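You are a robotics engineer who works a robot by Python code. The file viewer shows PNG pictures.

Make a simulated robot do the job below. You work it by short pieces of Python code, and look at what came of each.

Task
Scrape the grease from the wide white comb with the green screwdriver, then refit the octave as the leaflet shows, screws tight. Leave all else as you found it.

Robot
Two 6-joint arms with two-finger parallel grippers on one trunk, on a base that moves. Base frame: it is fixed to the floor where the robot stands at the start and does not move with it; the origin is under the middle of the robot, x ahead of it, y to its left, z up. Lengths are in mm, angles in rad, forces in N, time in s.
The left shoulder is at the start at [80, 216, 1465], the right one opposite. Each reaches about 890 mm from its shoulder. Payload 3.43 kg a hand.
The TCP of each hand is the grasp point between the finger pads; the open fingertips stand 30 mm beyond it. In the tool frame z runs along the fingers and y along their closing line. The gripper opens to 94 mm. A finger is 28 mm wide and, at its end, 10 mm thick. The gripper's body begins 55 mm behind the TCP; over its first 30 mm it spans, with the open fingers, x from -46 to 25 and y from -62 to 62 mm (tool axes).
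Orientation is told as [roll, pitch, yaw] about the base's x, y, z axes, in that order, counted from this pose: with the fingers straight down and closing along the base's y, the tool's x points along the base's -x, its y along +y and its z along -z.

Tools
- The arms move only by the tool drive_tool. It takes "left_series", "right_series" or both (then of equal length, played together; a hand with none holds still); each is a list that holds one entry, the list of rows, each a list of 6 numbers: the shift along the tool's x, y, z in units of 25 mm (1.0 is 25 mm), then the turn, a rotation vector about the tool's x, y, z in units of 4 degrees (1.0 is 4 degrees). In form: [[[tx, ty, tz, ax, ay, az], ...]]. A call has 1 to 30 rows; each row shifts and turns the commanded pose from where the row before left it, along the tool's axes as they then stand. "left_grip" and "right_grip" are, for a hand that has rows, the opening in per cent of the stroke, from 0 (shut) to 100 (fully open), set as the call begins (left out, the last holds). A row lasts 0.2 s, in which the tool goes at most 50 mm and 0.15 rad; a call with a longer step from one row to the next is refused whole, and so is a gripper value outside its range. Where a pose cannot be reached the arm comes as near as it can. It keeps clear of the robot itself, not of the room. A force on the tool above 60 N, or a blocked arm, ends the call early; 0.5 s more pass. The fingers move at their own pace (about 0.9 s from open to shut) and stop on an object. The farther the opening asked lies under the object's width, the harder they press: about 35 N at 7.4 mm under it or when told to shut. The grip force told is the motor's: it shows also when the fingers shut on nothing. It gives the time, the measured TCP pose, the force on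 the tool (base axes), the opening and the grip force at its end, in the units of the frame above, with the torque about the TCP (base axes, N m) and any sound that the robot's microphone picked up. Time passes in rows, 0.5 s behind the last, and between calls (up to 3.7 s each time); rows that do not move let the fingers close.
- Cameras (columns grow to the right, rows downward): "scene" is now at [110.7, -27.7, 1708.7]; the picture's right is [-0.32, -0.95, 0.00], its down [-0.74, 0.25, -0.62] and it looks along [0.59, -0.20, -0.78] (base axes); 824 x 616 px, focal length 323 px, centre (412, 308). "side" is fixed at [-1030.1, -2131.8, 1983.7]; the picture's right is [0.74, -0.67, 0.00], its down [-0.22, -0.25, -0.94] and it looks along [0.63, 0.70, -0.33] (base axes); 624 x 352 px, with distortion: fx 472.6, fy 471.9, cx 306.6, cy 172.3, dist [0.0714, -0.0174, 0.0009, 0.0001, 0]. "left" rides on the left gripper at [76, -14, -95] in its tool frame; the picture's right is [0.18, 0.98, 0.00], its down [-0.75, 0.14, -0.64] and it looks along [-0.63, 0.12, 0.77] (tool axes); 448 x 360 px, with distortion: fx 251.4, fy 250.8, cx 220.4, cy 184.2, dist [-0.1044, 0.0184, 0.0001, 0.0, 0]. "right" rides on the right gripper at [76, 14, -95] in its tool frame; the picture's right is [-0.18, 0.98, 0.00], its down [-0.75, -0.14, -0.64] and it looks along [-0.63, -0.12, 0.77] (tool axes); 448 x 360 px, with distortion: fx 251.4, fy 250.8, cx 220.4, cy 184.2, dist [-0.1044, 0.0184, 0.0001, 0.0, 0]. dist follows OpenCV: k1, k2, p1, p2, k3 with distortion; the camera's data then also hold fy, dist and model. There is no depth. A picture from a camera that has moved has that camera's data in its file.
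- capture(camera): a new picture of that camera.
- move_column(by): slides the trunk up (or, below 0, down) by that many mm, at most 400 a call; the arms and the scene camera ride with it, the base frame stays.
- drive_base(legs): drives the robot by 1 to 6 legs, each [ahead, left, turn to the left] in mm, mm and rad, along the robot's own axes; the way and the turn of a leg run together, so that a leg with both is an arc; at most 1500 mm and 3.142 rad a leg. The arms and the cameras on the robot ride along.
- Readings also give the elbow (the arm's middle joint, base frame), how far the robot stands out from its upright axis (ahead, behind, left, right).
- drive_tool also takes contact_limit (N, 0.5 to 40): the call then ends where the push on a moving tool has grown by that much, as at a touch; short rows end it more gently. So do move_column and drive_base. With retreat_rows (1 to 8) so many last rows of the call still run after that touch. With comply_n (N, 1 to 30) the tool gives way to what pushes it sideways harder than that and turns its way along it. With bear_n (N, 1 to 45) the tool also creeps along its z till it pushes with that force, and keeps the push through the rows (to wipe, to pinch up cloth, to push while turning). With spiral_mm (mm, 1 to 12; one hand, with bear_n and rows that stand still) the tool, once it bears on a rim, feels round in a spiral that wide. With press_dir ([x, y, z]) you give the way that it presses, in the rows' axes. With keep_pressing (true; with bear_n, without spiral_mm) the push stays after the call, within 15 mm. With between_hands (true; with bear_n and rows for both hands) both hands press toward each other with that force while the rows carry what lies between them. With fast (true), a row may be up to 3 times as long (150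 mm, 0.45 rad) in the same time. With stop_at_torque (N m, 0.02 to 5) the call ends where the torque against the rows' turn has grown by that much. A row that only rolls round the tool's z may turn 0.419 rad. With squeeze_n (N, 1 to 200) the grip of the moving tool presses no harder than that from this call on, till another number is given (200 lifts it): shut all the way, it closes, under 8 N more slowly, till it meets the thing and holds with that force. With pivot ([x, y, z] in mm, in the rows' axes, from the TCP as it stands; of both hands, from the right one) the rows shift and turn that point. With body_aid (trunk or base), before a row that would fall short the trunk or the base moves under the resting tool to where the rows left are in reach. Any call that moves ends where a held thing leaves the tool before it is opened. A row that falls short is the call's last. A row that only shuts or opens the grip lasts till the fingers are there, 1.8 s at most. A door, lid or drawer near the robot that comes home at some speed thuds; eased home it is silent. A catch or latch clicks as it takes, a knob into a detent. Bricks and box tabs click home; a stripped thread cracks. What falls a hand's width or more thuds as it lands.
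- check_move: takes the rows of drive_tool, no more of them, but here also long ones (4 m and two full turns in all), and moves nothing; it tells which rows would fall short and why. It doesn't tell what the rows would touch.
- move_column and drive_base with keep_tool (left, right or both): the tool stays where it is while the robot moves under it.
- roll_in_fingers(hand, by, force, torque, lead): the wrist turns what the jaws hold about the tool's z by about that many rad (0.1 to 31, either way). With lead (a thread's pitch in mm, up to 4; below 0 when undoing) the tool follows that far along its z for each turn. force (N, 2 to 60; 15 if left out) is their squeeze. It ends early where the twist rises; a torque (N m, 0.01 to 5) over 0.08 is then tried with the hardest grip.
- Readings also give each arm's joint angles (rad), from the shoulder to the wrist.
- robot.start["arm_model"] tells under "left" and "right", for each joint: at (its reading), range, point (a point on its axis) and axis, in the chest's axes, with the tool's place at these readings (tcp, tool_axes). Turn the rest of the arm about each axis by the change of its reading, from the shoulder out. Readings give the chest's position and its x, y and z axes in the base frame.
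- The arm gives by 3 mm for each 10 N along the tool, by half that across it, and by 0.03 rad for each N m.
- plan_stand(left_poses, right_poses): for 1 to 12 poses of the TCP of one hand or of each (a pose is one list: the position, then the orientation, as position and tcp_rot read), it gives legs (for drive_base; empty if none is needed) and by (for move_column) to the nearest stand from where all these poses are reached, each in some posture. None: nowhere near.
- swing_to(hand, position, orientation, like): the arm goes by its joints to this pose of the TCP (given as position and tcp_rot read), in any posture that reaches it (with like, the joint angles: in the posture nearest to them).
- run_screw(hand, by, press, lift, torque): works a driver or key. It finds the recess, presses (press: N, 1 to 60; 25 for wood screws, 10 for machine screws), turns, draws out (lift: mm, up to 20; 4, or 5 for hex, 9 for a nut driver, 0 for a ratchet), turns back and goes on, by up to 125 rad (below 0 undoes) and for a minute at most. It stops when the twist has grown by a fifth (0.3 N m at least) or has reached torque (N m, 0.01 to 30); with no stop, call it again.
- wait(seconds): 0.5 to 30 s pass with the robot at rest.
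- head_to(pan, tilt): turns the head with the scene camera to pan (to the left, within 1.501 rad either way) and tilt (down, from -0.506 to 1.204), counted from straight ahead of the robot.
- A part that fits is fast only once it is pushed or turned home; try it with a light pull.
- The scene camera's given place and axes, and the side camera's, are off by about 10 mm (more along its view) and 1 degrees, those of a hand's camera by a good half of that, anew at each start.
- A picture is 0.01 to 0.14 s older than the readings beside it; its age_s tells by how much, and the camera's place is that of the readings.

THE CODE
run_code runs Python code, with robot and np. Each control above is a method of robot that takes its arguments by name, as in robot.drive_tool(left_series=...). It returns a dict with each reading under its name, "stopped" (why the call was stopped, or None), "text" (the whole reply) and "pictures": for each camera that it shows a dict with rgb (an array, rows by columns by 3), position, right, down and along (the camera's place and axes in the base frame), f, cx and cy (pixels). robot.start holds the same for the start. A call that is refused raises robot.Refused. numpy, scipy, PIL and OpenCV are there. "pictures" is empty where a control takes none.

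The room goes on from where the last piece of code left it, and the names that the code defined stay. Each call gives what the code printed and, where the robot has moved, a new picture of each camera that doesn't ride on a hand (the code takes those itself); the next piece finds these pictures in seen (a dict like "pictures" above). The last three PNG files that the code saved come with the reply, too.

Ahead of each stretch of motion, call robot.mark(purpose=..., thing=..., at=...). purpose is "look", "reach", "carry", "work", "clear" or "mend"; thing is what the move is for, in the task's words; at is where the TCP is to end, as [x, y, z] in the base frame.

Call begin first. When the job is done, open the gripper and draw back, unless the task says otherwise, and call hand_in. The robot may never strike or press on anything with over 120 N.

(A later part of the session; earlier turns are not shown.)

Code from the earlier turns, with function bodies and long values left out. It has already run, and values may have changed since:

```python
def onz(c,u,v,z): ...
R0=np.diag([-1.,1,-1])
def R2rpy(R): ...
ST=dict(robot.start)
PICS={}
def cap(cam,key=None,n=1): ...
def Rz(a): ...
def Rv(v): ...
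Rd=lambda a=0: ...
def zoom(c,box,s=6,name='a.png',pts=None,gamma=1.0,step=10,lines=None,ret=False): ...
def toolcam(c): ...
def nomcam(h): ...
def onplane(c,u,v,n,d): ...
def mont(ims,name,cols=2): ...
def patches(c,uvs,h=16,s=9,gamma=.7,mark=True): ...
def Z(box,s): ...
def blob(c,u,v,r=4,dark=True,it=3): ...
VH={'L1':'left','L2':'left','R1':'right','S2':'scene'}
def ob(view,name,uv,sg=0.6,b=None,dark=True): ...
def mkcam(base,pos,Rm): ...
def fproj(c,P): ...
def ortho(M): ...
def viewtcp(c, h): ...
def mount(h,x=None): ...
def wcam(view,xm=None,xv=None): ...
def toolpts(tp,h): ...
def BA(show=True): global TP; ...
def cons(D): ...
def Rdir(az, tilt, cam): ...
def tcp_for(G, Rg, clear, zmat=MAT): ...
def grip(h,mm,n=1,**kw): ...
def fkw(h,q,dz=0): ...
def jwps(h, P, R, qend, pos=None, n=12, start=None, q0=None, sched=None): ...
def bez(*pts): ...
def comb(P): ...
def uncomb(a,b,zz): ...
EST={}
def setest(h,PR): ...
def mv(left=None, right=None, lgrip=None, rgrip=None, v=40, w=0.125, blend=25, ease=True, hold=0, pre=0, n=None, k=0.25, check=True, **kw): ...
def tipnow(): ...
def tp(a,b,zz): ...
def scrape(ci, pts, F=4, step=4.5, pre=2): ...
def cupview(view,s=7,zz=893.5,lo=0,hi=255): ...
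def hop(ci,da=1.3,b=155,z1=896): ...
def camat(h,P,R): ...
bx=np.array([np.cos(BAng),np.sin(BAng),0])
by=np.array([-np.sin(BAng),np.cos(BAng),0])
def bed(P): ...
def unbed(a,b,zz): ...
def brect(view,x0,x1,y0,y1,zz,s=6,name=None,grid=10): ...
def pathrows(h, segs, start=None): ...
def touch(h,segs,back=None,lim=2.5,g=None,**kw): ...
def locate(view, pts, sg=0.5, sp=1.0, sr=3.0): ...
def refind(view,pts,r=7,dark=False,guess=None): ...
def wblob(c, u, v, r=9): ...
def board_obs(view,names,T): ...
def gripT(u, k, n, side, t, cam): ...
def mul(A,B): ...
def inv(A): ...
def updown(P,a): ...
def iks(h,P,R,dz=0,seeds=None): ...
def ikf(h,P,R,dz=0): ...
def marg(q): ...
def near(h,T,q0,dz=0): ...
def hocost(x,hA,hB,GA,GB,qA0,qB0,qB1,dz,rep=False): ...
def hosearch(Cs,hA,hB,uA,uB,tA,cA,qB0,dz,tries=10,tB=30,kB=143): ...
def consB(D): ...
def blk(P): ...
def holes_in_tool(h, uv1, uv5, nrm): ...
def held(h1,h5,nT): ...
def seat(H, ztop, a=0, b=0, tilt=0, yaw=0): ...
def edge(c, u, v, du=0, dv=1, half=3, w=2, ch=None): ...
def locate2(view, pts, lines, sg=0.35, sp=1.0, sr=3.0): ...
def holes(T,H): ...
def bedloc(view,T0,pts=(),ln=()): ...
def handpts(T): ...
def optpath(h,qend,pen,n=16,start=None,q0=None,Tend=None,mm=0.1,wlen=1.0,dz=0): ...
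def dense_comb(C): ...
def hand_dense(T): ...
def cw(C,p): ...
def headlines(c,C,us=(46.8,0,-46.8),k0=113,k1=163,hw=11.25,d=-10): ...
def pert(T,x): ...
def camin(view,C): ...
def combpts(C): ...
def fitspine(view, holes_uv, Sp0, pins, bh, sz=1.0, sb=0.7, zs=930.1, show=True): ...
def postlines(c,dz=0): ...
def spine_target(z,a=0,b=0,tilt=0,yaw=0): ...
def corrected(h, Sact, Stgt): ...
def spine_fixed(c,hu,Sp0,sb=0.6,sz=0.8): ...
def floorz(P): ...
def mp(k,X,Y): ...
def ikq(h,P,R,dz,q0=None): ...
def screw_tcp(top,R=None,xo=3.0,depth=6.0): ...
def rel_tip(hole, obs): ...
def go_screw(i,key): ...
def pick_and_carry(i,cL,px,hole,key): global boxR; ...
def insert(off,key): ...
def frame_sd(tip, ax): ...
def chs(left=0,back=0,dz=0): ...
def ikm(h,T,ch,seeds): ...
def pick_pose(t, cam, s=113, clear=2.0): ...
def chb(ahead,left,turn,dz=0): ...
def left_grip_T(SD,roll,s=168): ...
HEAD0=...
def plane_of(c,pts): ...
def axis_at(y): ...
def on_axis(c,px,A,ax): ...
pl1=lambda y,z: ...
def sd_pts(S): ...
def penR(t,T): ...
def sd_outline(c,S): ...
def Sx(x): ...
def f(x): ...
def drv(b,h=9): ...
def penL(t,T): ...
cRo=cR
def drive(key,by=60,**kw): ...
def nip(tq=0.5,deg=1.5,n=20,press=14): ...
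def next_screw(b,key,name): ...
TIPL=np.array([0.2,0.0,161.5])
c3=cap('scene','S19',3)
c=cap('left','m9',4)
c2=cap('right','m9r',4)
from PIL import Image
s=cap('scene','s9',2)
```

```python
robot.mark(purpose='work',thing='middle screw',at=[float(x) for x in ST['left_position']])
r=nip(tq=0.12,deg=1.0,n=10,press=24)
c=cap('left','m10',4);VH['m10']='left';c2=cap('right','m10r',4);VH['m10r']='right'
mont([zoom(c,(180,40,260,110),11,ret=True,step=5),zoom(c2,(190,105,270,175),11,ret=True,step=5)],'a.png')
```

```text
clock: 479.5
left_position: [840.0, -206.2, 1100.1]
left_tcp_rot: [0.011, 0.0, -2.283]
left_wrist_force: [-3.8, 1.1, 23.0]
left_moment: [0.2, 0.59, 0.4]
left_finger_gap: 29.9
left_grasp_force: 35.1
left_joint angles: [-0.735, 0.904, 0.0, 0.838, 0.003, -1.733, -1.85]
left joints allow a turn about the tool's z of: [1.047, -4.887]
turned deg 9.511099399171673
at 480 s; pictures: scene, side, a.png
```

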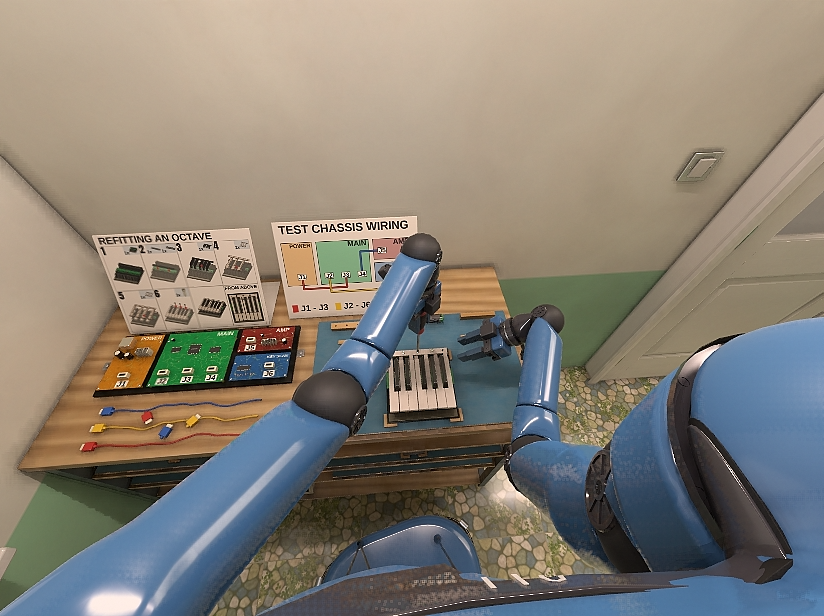

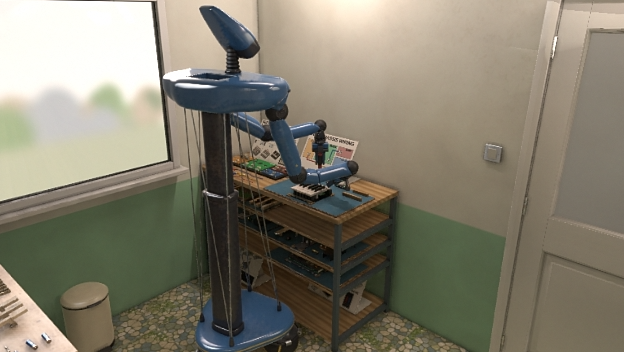

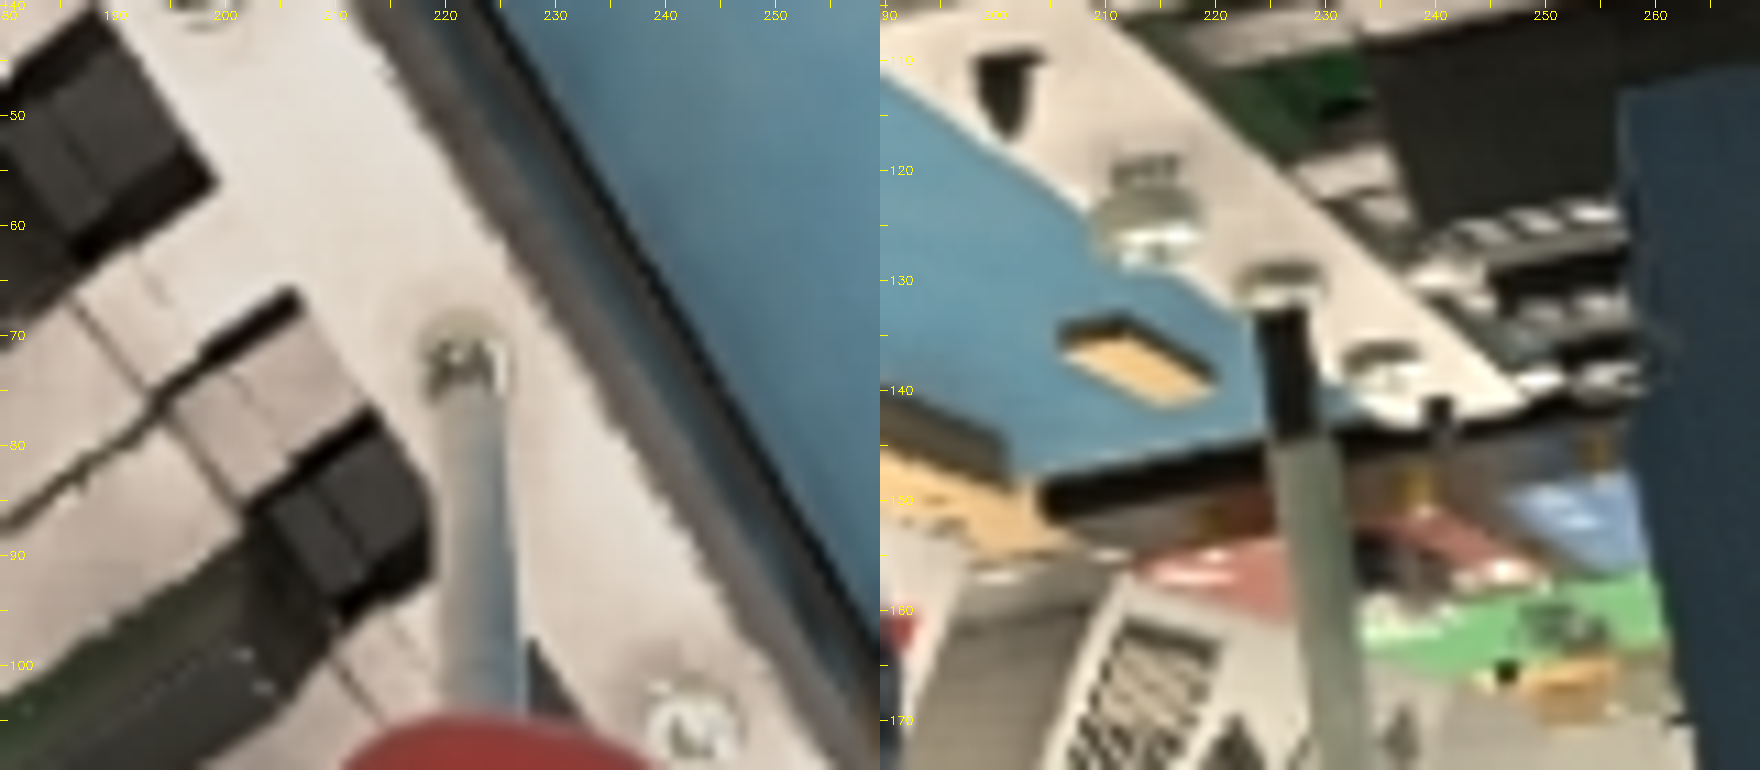

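```python
def next_screw(b,key,name,top=944.4,hov=5.5,un=0.07):
    c=cap('left','_p');VH['_p']='left';T=wcam('_p')['T'];setest('left',T)
    P,R=T;yaw=R2rpy(R)[2]
    Rn=Rz(yaw+un)@R0
    tgt=unbed(0.0,b+0.5,top+hov)-Rn@TIPL
    robot.mark(purpose='carry',thing='red screwdriver to the '+name+' screw',at=[float(x) for x in tgt])
    r=mv(left=[(P+[0,0,5],Rz(0.05)@R),(P+[0,0,20],Rz(un)@R),(tgt+[0,0,6],Rn),(tgt,Rn)],v=13,blend=7,hold=2,k=0.4)
    c=cap('left',key,4);VH[key]='left';cL=wcam(key);c2=cap('right',key+'r',4);VH[key+'r']='right'
    tip=cw(cL['T'],TIPL)[0];print('tip',bed(tip))
    mont([zoom(c,(180,40,260,110),11,ret=True,step=5,pts=fproj(cL,[tip]+[h[0] for h in HEAD0])),zoom(c2,(190,105,270,175),11,ret=True,step=5,pts=fproj(cRo,[tip]+[h[0] for h in HEAD0]))],'a.png');return cL
cL=next_screw(-40,'g1','right-hand',hov=8.5)
```

```text
left P [847.3, -240.9, 1101.2] rot [0.0, 0.009, -2.233] F [1.4, 3.0, -0.2] M [0.4, -0.09, -0.02] gap 29.9 grip 34.4 q [-0.787, 1.011, 0.0, 0.63, -0.009, -1.637, -1.749]
t 481.3 chest [261.9, -172.4, 1481.2] stopped None ['left_mean force: [0.91, 1.91, -0.41]', 'right_mean force: [0.1, -0.15, -0.35]', "left joints allow a turn about the tool's z of: [1.222, -4.712]"]
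 miss left [  2.66   3.53 -13.2 ] [ 0.41 -0.31 -1.08]
tip [  3.54 -35.64 940.  ]
at 481 s; pictures: scene, side, a.png
```

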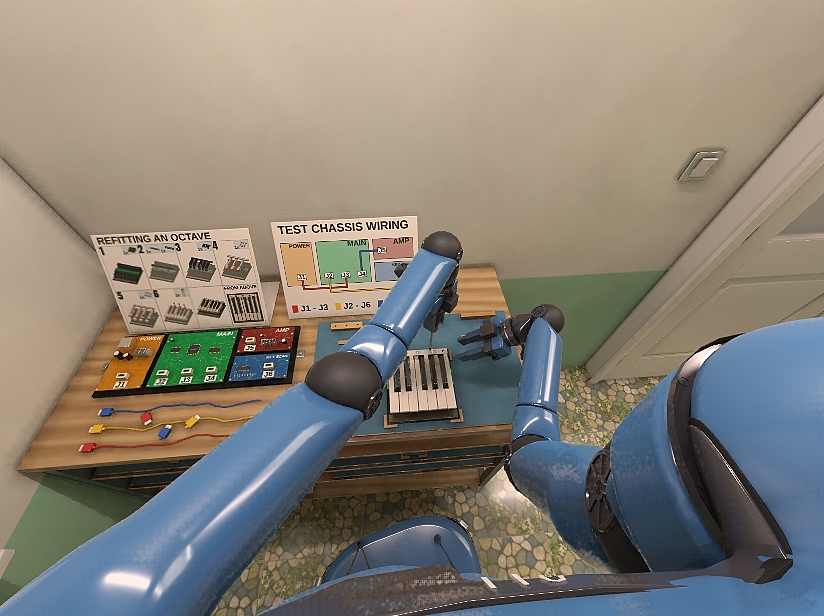

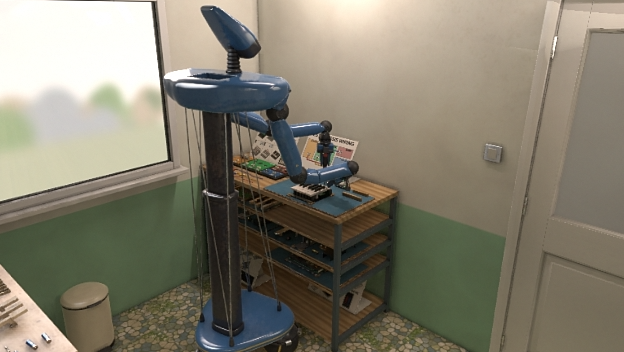

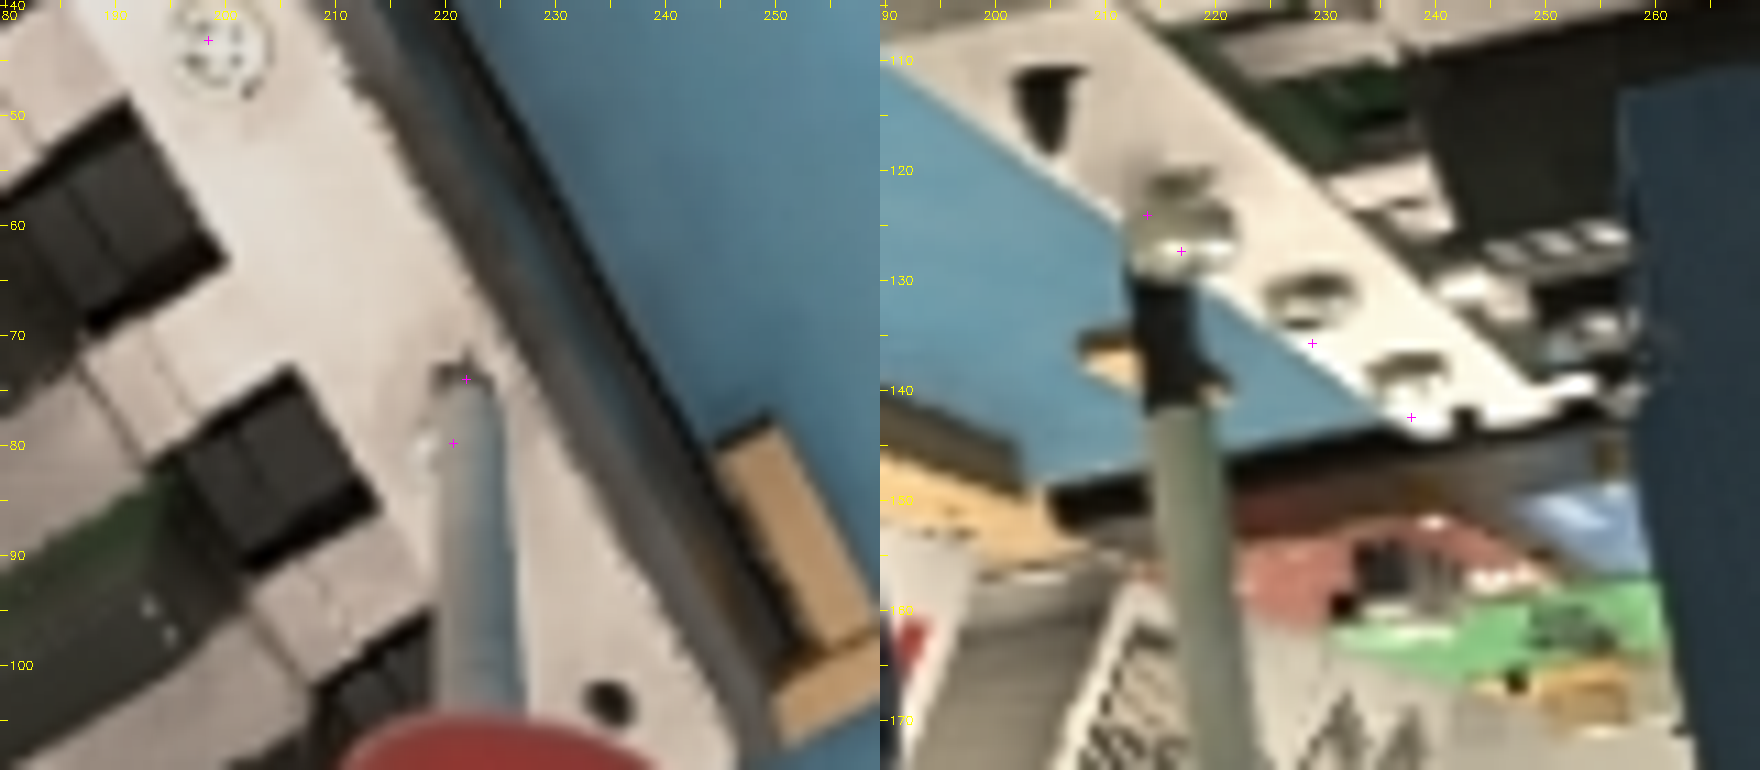

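```python
T=cL['T'];P,R=T
Rf=Rv(-np.array([0.012,-0.003,0]))@R;Pf=P-np.array([0.2,0.45,0])
setest('left',(Pf,Rf))
Rn=Rz(R2rpy(R)[2])@R0
tgt=unbed(0.0,-39.5,944.4+6)-Rn@TIPL
robot.mark(purpose='mend',thing='red screwdriver over the right-hand screw',at=[float(x) for x in tgt])
r=mv(left=[(Pf+[0.5,2,4],Rf),(Pf+[0.3,1,11],Rn),(tgt,Rn)],v=6,blend=3,hold=2,k=0.4)
def look2(key):
    c=cap('left',key,4);VH[key]='left';cL=wcam(key);c2=cap('right',key+'r',4);VH[key+'r']='right'
    tip=cw(cL['T'],TIPL)[0];print('tip',bed(tip))
    mont([zoom(c,(180,40,260,110),11,ret=True,step=5,pts=fproj(cL,[tip]+[h[0] for h in HEAD0])),zoom(c2,(190,105,270,175),11,ret=True,step=5,pts=fproj(cRo,[tip]+[h[0] for h in HEAD0]))],'a.png');return cL
cL=look2('g2');print([bed(h[0]) for h in HEAD0])
```

```text
left P [844.2, -246.3, 1111.4] rot [0.003, 0.003, -2.235] F [0.6, -0.4, -0.5] M [0.0, -0.01, 0.03] gap 29.9 grip 34.8 q [-0.792, 1.011, 0.0, 0.665, -0.003, -1.672, -1.745]
t 482.5 chest [261.7, -172.2, 1481.8] stopped None ['left_mean force: [-0.15, -0.15, -1.31]', 'right_mean force: [-0.09, 0.1, 0.15]', "left joints allow a turn about the tool's z of: [1.222, -4.712]"]
 miss left [-0.43 -1.88 -0.5 ] [ 0.03 -0.24 -0.08]
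tip [ -0.52 -41.6  950.61]
[array([ -0.03,  40.59, 944.86]), array([  0.13,   0.89, 944.38]), array([  0.16, -38.93, 944.43])]
at 483 s; pictures: scene, side, a.png
```

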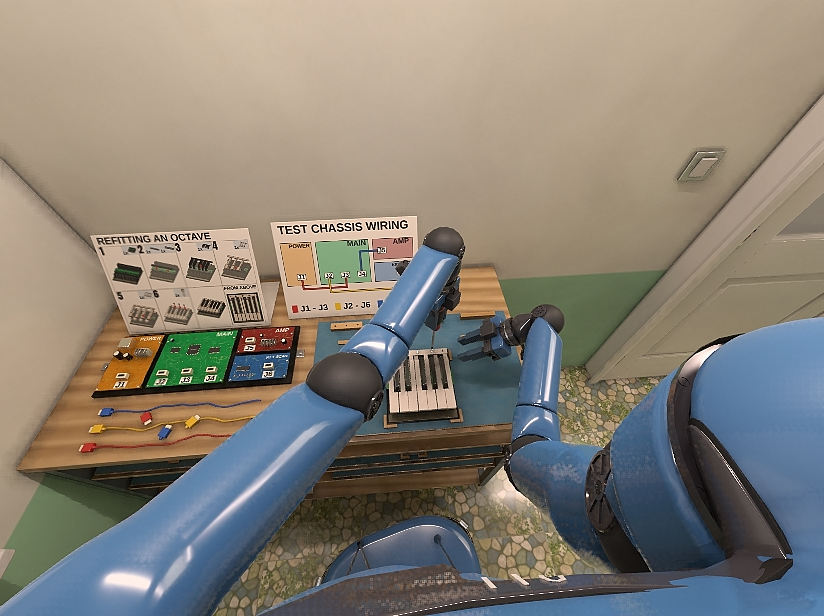

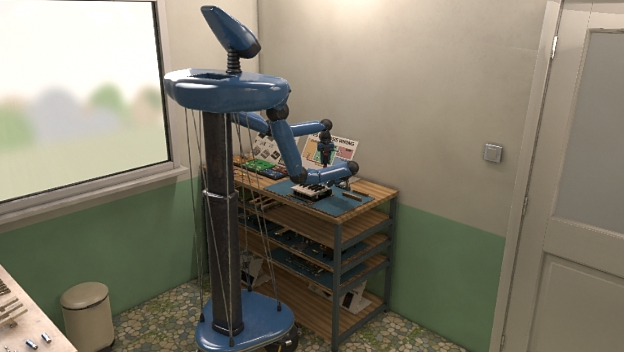

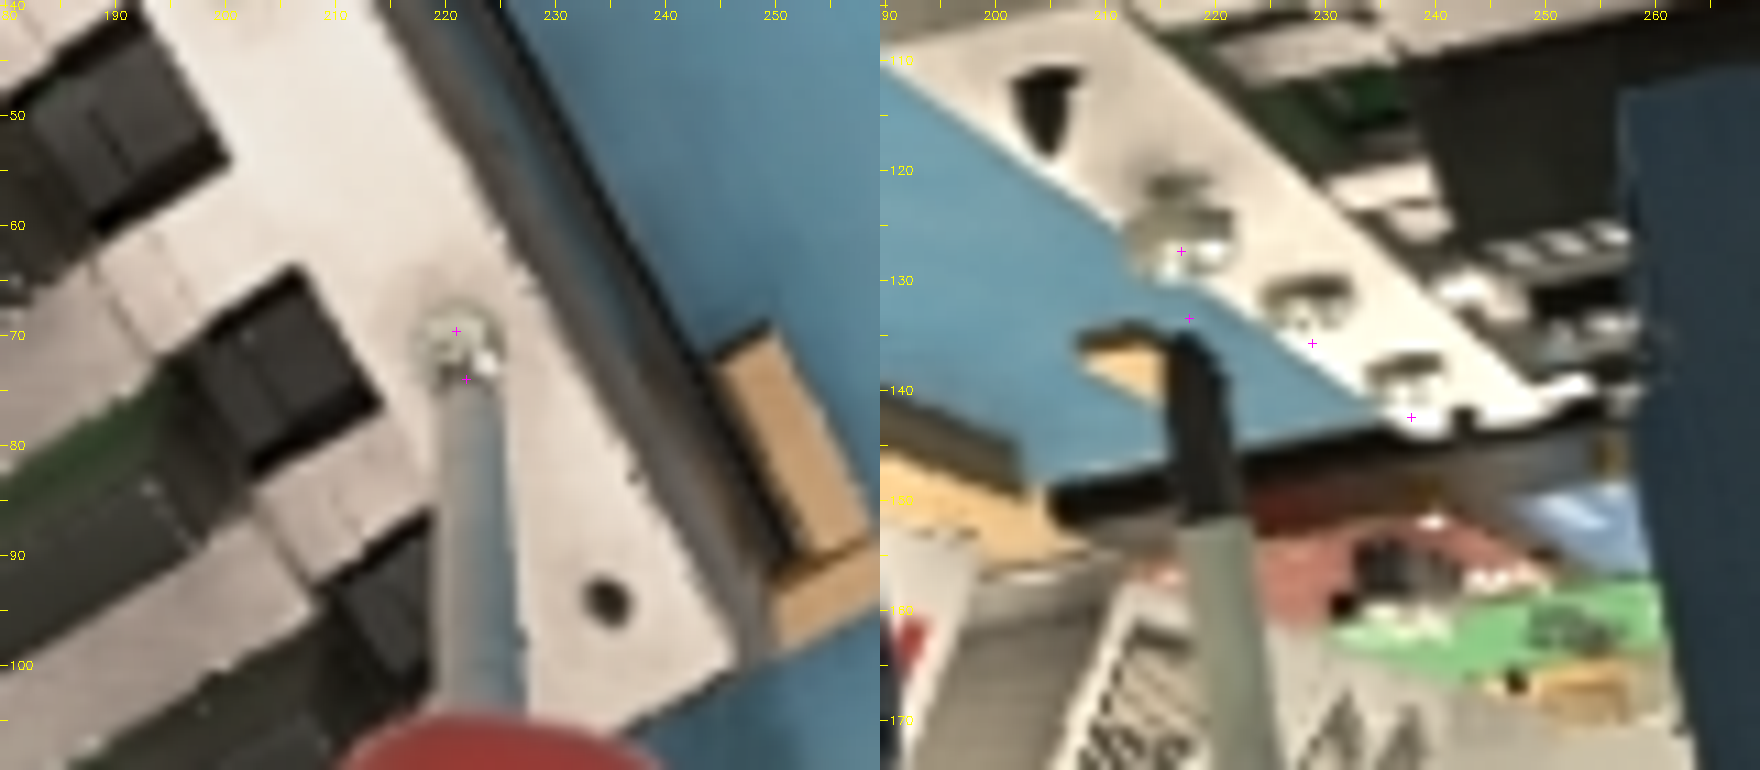

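```python
P,R=EST['left']
tgt=P+1.8*np.array(by)+0.4*np.array(bx)+[0,0,-0.8]
robot.mark(purpose='work',thing='right-hand screw',at=[float(x) for x in tgt+[0,0,-11]])
r=mv(left=[(tgt,R)],n=1,hold=0,k=0.3)
r=drive('g3',by=40,torque=0.16)
```

```text
left P [844.3, -243.6, 1111.3] rot [0.003, 0.003, -2.235] F [0.2, -0.1, -1.0] M [0.01, -0.02, 0.01] gap 29.9 grip 35.1 q [-0.791, 1.005, 0.0, 0.672, -0.003, -1.674, -1.747]
t 483.2 chest [261.5, -172.0, 1481.8] stopped None ["left joints allow a turn about the tool's z of: [1.222, -4.712]"]
 miss left [-0.44 -0.25  0.4 ] [ 0.02 -0.14 -0.05]
clock: 530.0
left_position: [846.7, -252.0, 1102.3]
left_tcp_rot: [0.002, -0.01, -2.851]
left_wrist_force: [-0.4, -0.2, -1.1]
left_moment: [-0.06, 0.0, 0.03]
left_finger_gap: 29.9
left_grasp_force: 34.8
left_joint angles: [-0.796, 1.052, 0.0, 0.553, 0.009, -1.611, -2.356]
turned: 1.92
stopped: the bit has found no recess
stopped the bit has found no recess
at 530 s; pictures: scene, side, a.png
```

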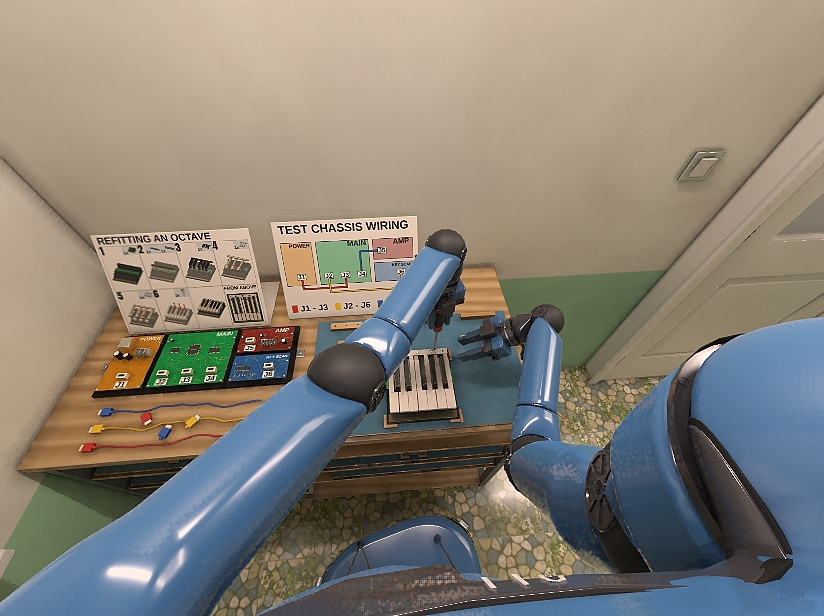

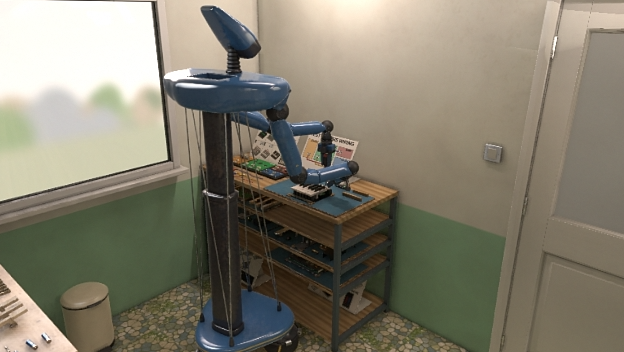

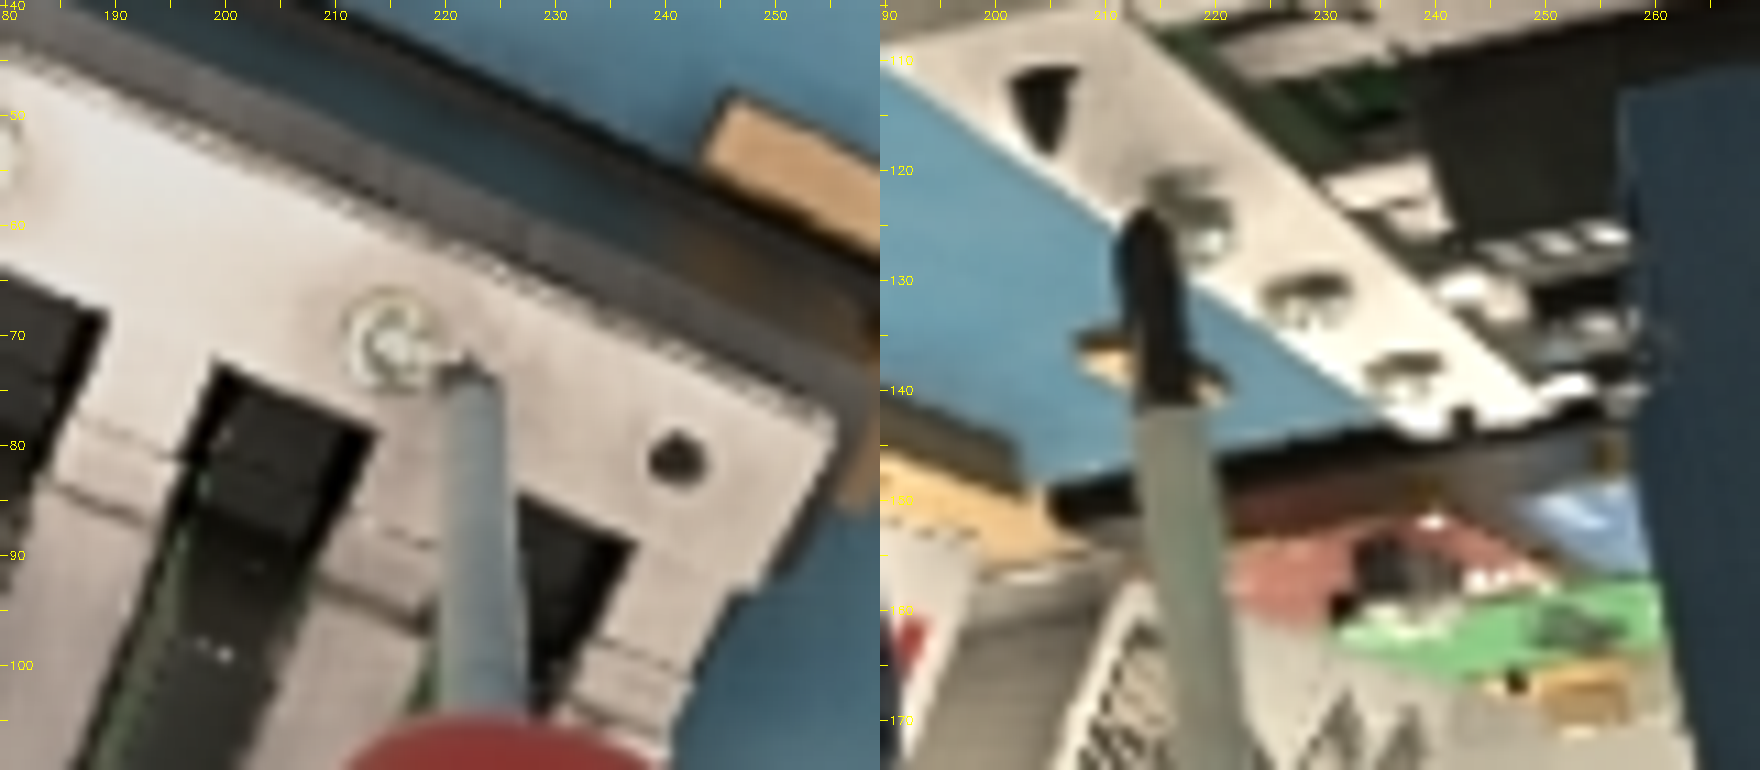

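```python
c=cap('left','g4',8);VH['g4']='left';cL=wcam('g4');c2=cap('right','g4r',8);VH['g4r']='right'
tip=cw(cL['T'],TIPL)[0];print('tip',bed(tip))
mont([zoom(c,(195,52,255,102),15,ret=True,step=5,pts=fproj(cL,[tip]+[h[0] for h in HEAD0]+[unbed(0,-70,942.6)])),zoom(c2,(195,105,245,155),15,ret=True,step=5,pts=fproj(cRo,[tip]+[h[0] for h in HEAD0]))],'a.png')
print(fproj(cL,[tip]+[h[0] for h in HEAD0]+[unbed(0,-70,942.6)]))
```

```text
tip [ -1.34 -47.94 941.47]
[[221.91  73.95]
 [134.1   36.65]
 [175.32  53.22]
 [214.15  69.79]
 [242.34  81.87]]
at 530 s; pictures: a.png
```

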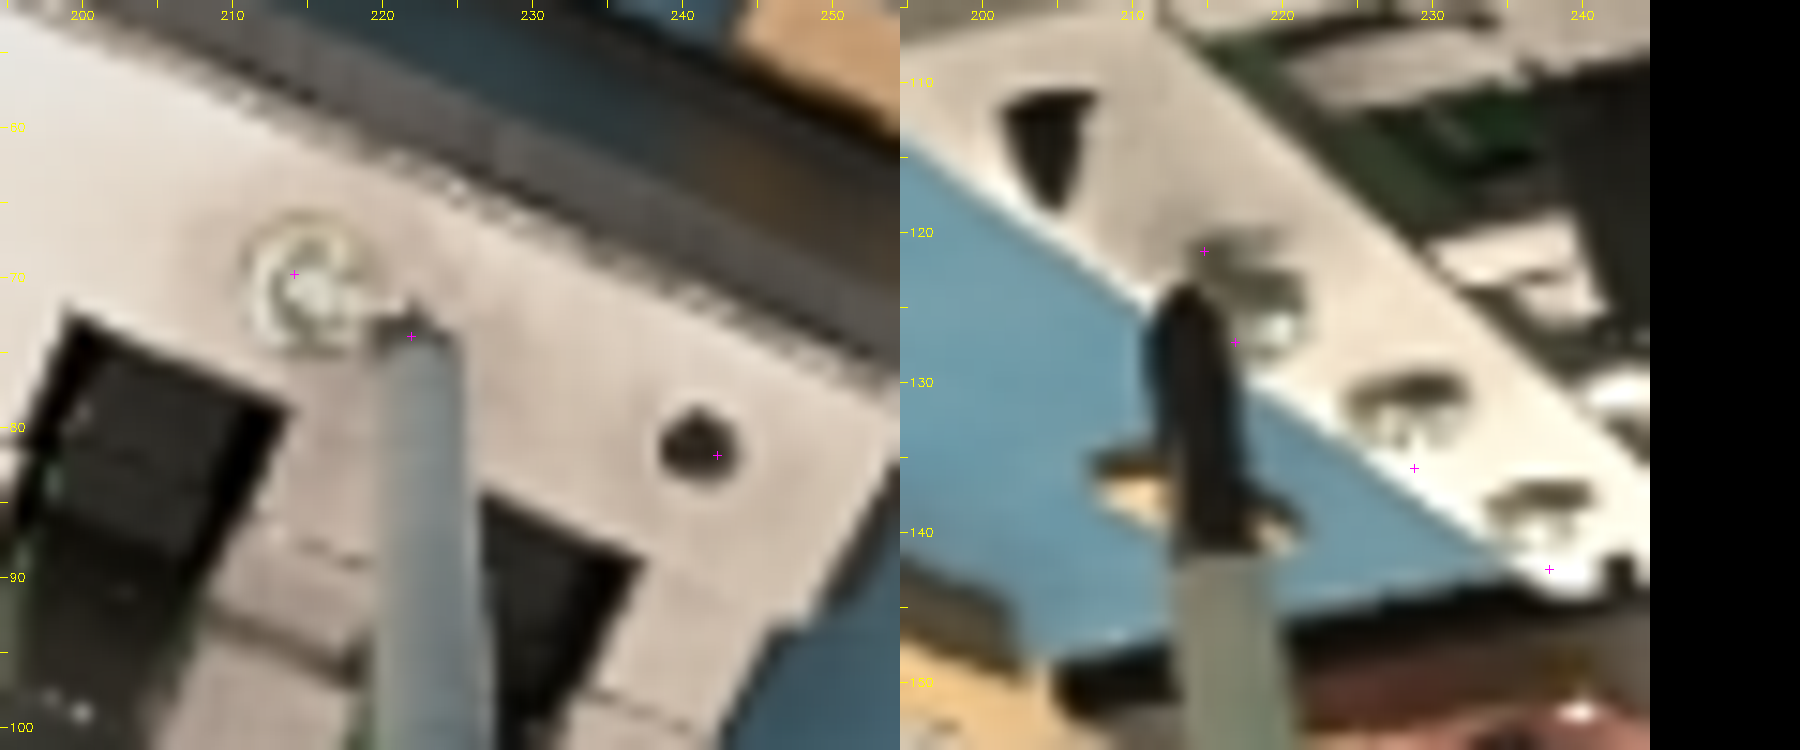

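```python
H3=onz(cL,215.0,70.7,944.2);print(bed(H3))
T=cL['T'];P,R=T;setest('left',T)
Rn=Rz(R2rpy(R)[2]+0.3)@R0
tgt=np.array([H3[0],H3[1],944.2+5])-Rn@TIPL
robot.mark(purpose='mend',thing='red screwdriver over the right-hand screw',at=[float(x) for x in tgt])
r=mv(left=[(P+[0,0,8.5],Rz(0.1)@R),(tgt,Rn)],v=6,blend=3,hold=2,k=0.4)
cL=look2('g5')
```

```text
[ -0.39 -40.07 944.2 ]
left P [844.3, -244.8, 1111.5] rot [-0.001, -0.002, -2.551] F [0.5, 0.0, -1.0] M [-0.05, 0.02, 0.01] gap 29.9 grip 35.4 q [-0.789, 1.014, 0.0, 0.658, 0.0, -1.672, -2.065]
t 531.8 chest [261.6, -172.0, 1481.8] stopped None ['left_mean force: [-0.19, 0.19, -0.78]', 'right_mean force: [-0.12, 0.32, 0.19]', "left joints allow a turn about the tool's z of: [0.873, -5.061]"]
 miss left [0.06 0.17 0.8 ] [-0.02  0.13 -0.02]
tip [ -0.7  -40.75 950.31]
at 532 s; pictures: scene, side, a.png
```

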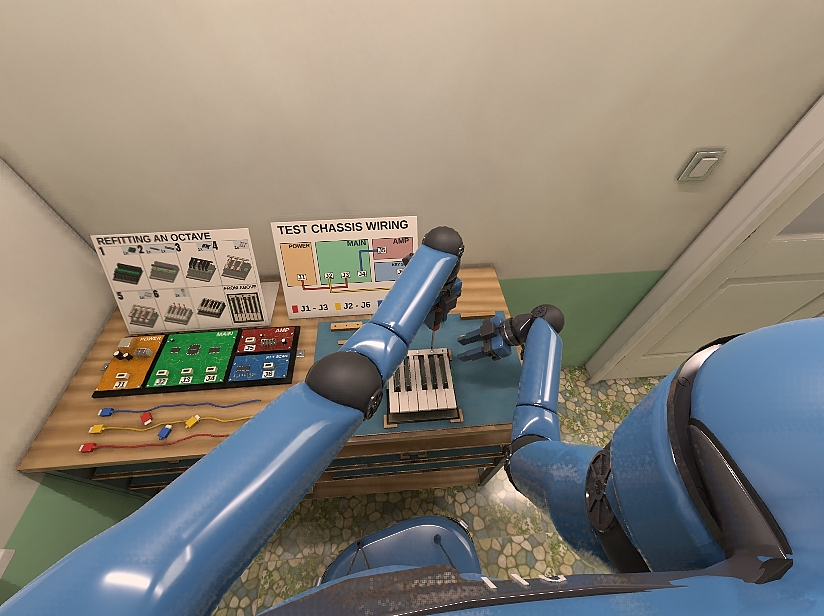

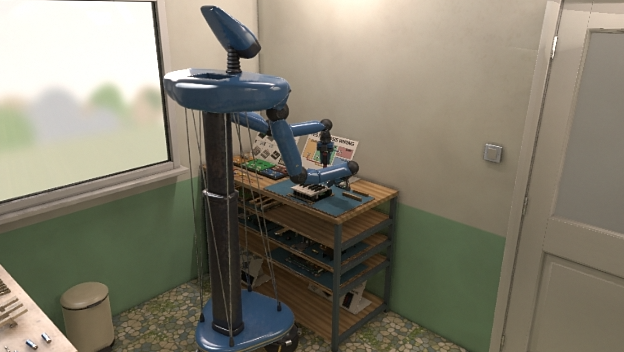

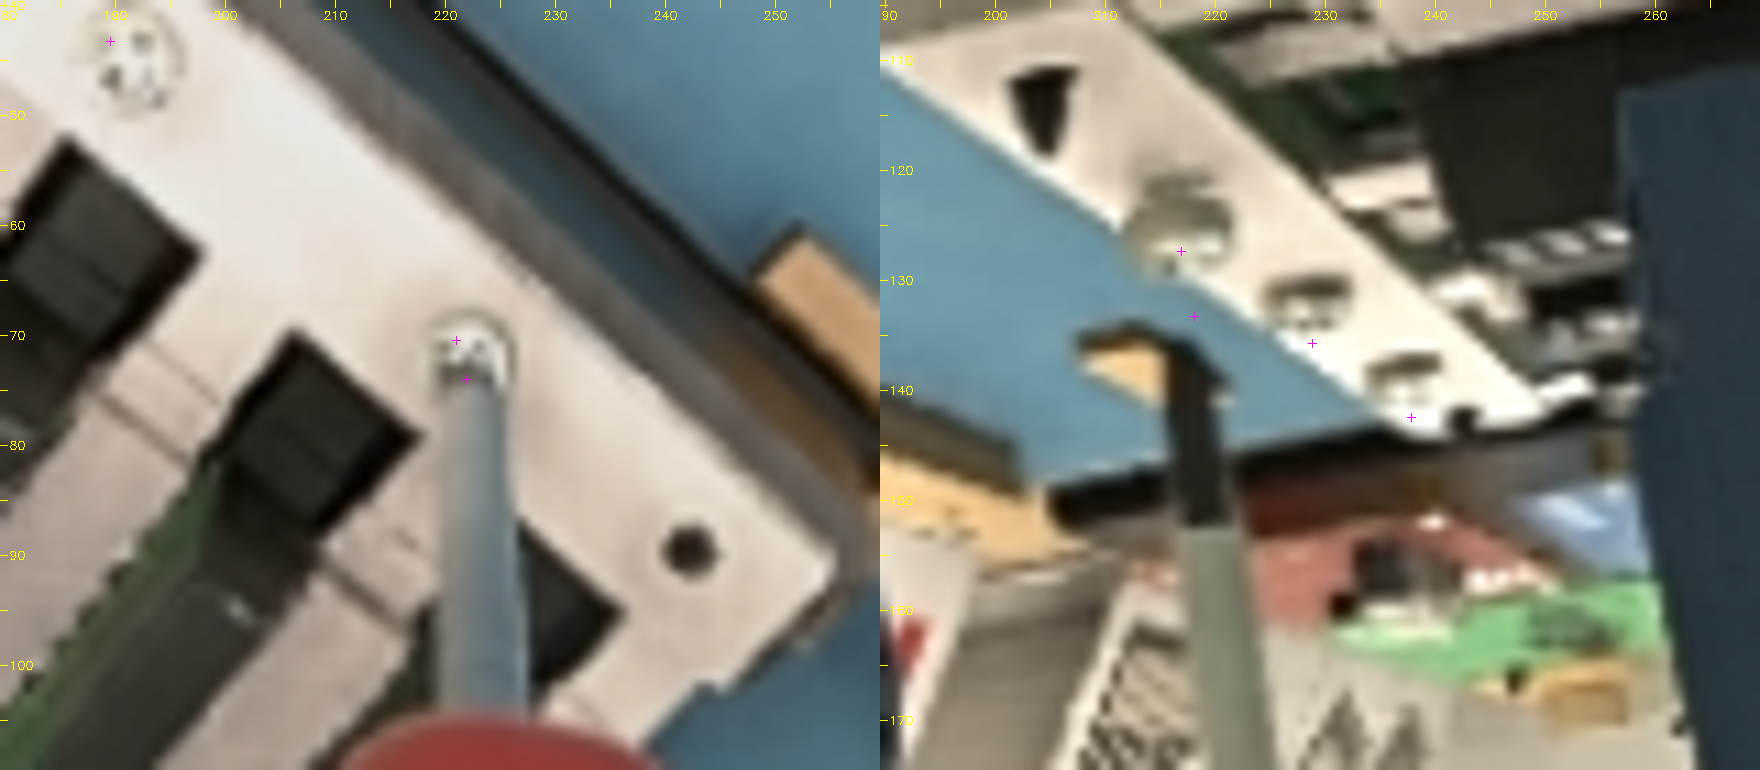

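```python
robot.mark(purpose='work',thing='right-hand screw',at=[844.3,-244.8,1100.0])
r=drive('g6',by=20)
```

```text
clock: 579.4
left_position: [844.4, -244.5, 1106.3]
left_tcp_rot: [0.001, -0.01, -2.703]
left_wrist_force: [-0.5, -0.6, -0.8]
left_moment: [-0.04, -0.03, -0.01]
left_finger_gap: 29.9
left_grasp_force: 36.0
left_joint angles: [-0.785, 1.014, 0.0, 0.646, 0.01, -1.663, -2.218]
turned: 7.435
stopped None
at 579 s; pictures: scene, side, a.png
```

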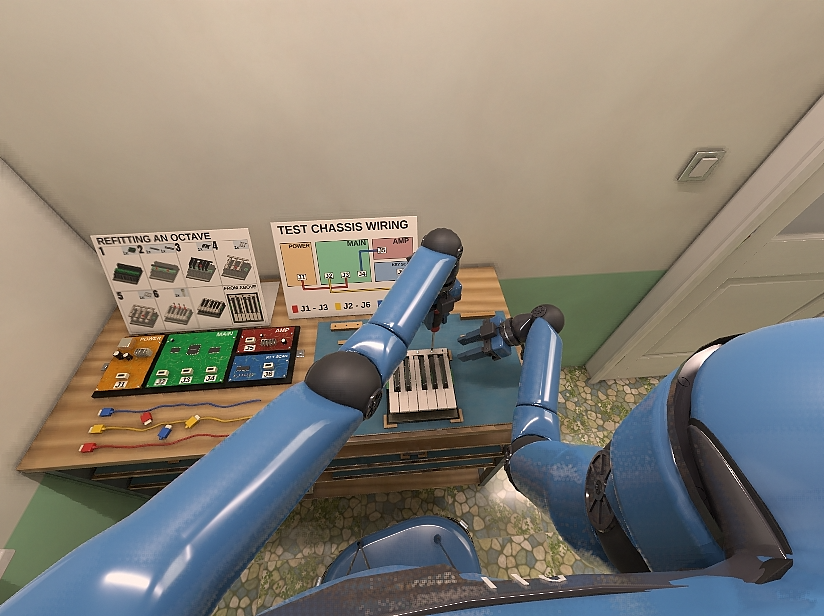

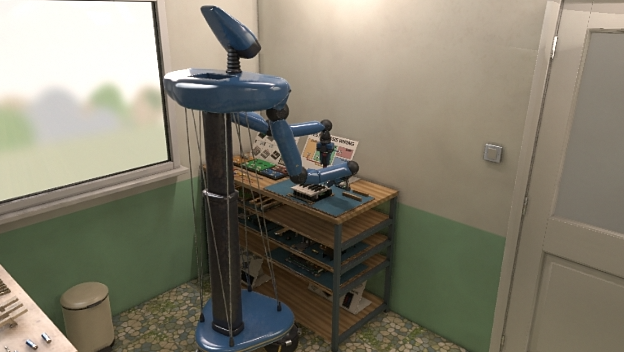

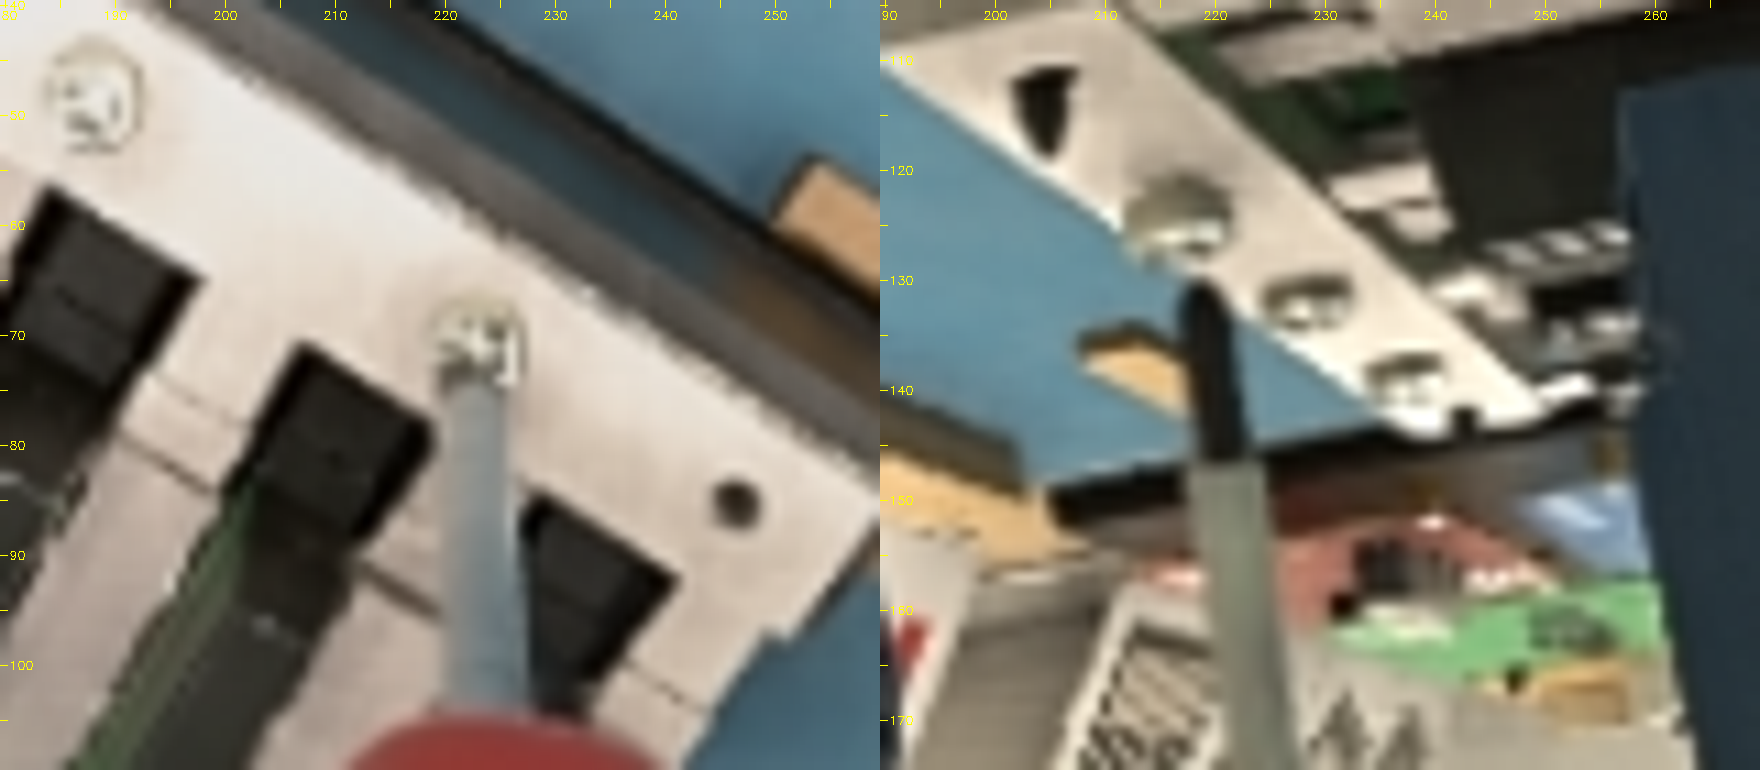

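```python
cL=wcam('g6');tip=cw(cL['T'],TIPL)[0];print('tip',bed(tip));print('head',bed(onz(cL,223.2,70.6,943.2)))
A=PICS['g5']['rgb'];B=PICS['g6']['rgb']
mont([zoom(PICS['g5'],(195,55,255,135),11,ret=True,step=5),zoom(PICS['g6'],(195,55,255,135),11,ret=True,step=5)],'a.png')
def shaft(c,rows=(80,85,90,95,100)):
    im=np.asarray(c['rgb']).astype(float);return [np.round(im[v,216:231].mean(1)).astype(int) for v in rows]
for k in('g5','g6'):
    print(k);[print(x) for x in shaft(PICS[k])]
```

```text
tip [ -1.75 -40.37 945.28]
head [  1.25 -40.04 943.2 ]
g5
[ 13  63 142 166 157 150 144 136 129 120 167 178 179 182 190]
[180 174 178 166 150 148 142 134 127 119 149 198 195 194 197]
[184 174 167 159 137 132 127 120 116 114 126  72  40  38  82]
[145 124  62  77 121 124 118 113 109 107 114 108  48  47  45]
[116  48  41  72 116 120 114 107 104 104 110 129  43  16  17]
g6
[ 11   4  15  85 153 150 145 143 141 141 170 182 185 186 193]
[ 76 143 166 157 150 148 146 142 139 142 166 138  57  35  83]
[155 149 152 153 145 140 133 128 126 129 136  68  39  47  43]
[134 110  86  96 126 132 127 122 117 115 115  99  40  40  40]
[176 176 177 169 146 129 125 117 110 108 105 103  39  33  30]
at 579 s; pictures: a.png
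```

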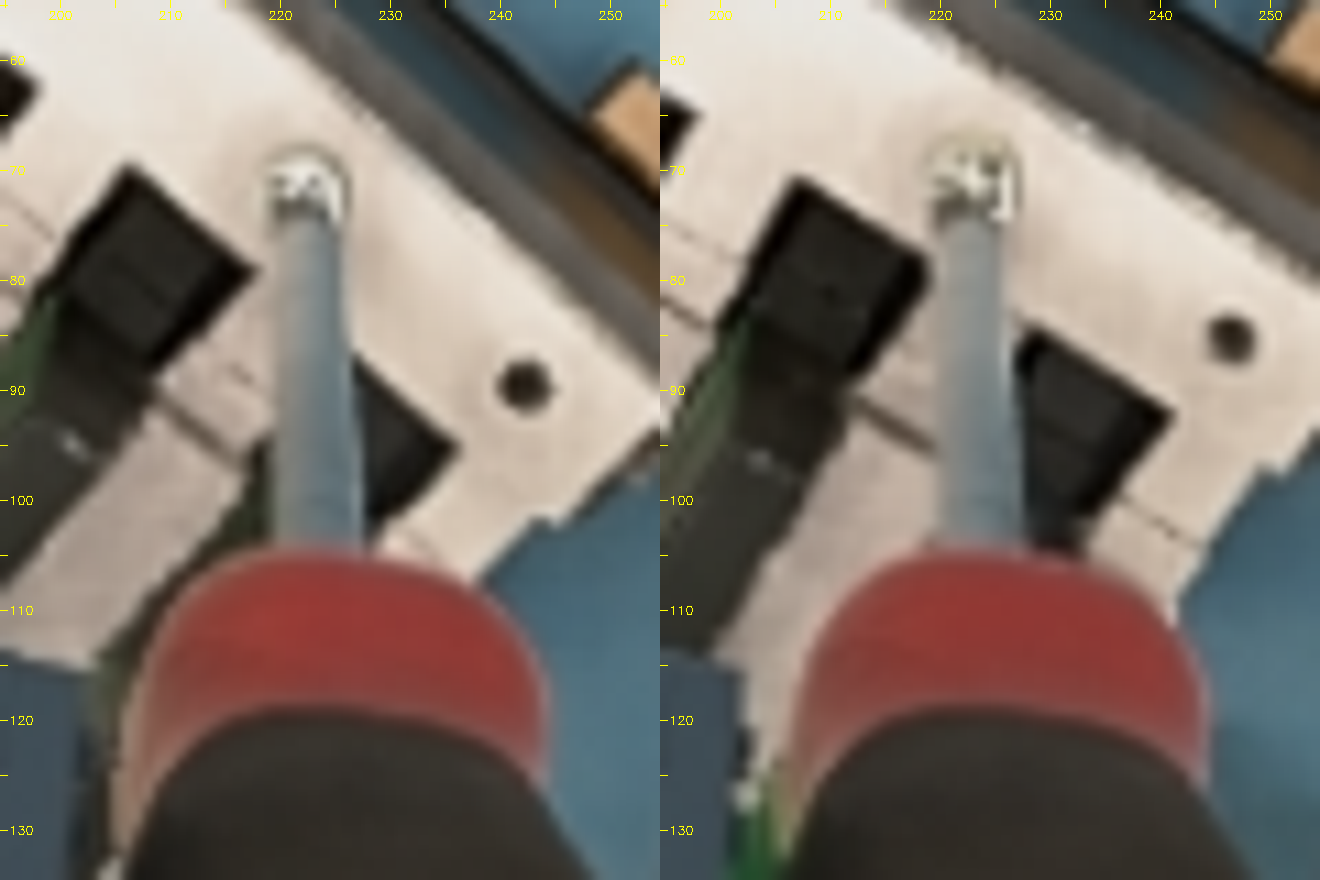

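```python
r=drive('g7',by=14)
```

```text
clock: 625.8
left_position: [845.1, -245.1, 1101.3]
left_tcp_rot: [-0.001, -0.018, -0.387]
left_wrist_force: [0.0, -1.0, -1.5]
left_moment: [-0.06, -0.04, -0.03]
left_finger_gap: 29.9
left_grasp_force: 34.9
left_joint angles: [-0.789, 0.988, 0.0, 0.675, 0.0, -1.646, 0.101]
turned: 13.98
stopped None
at 626 s; pictures: scene, side, a.png
```

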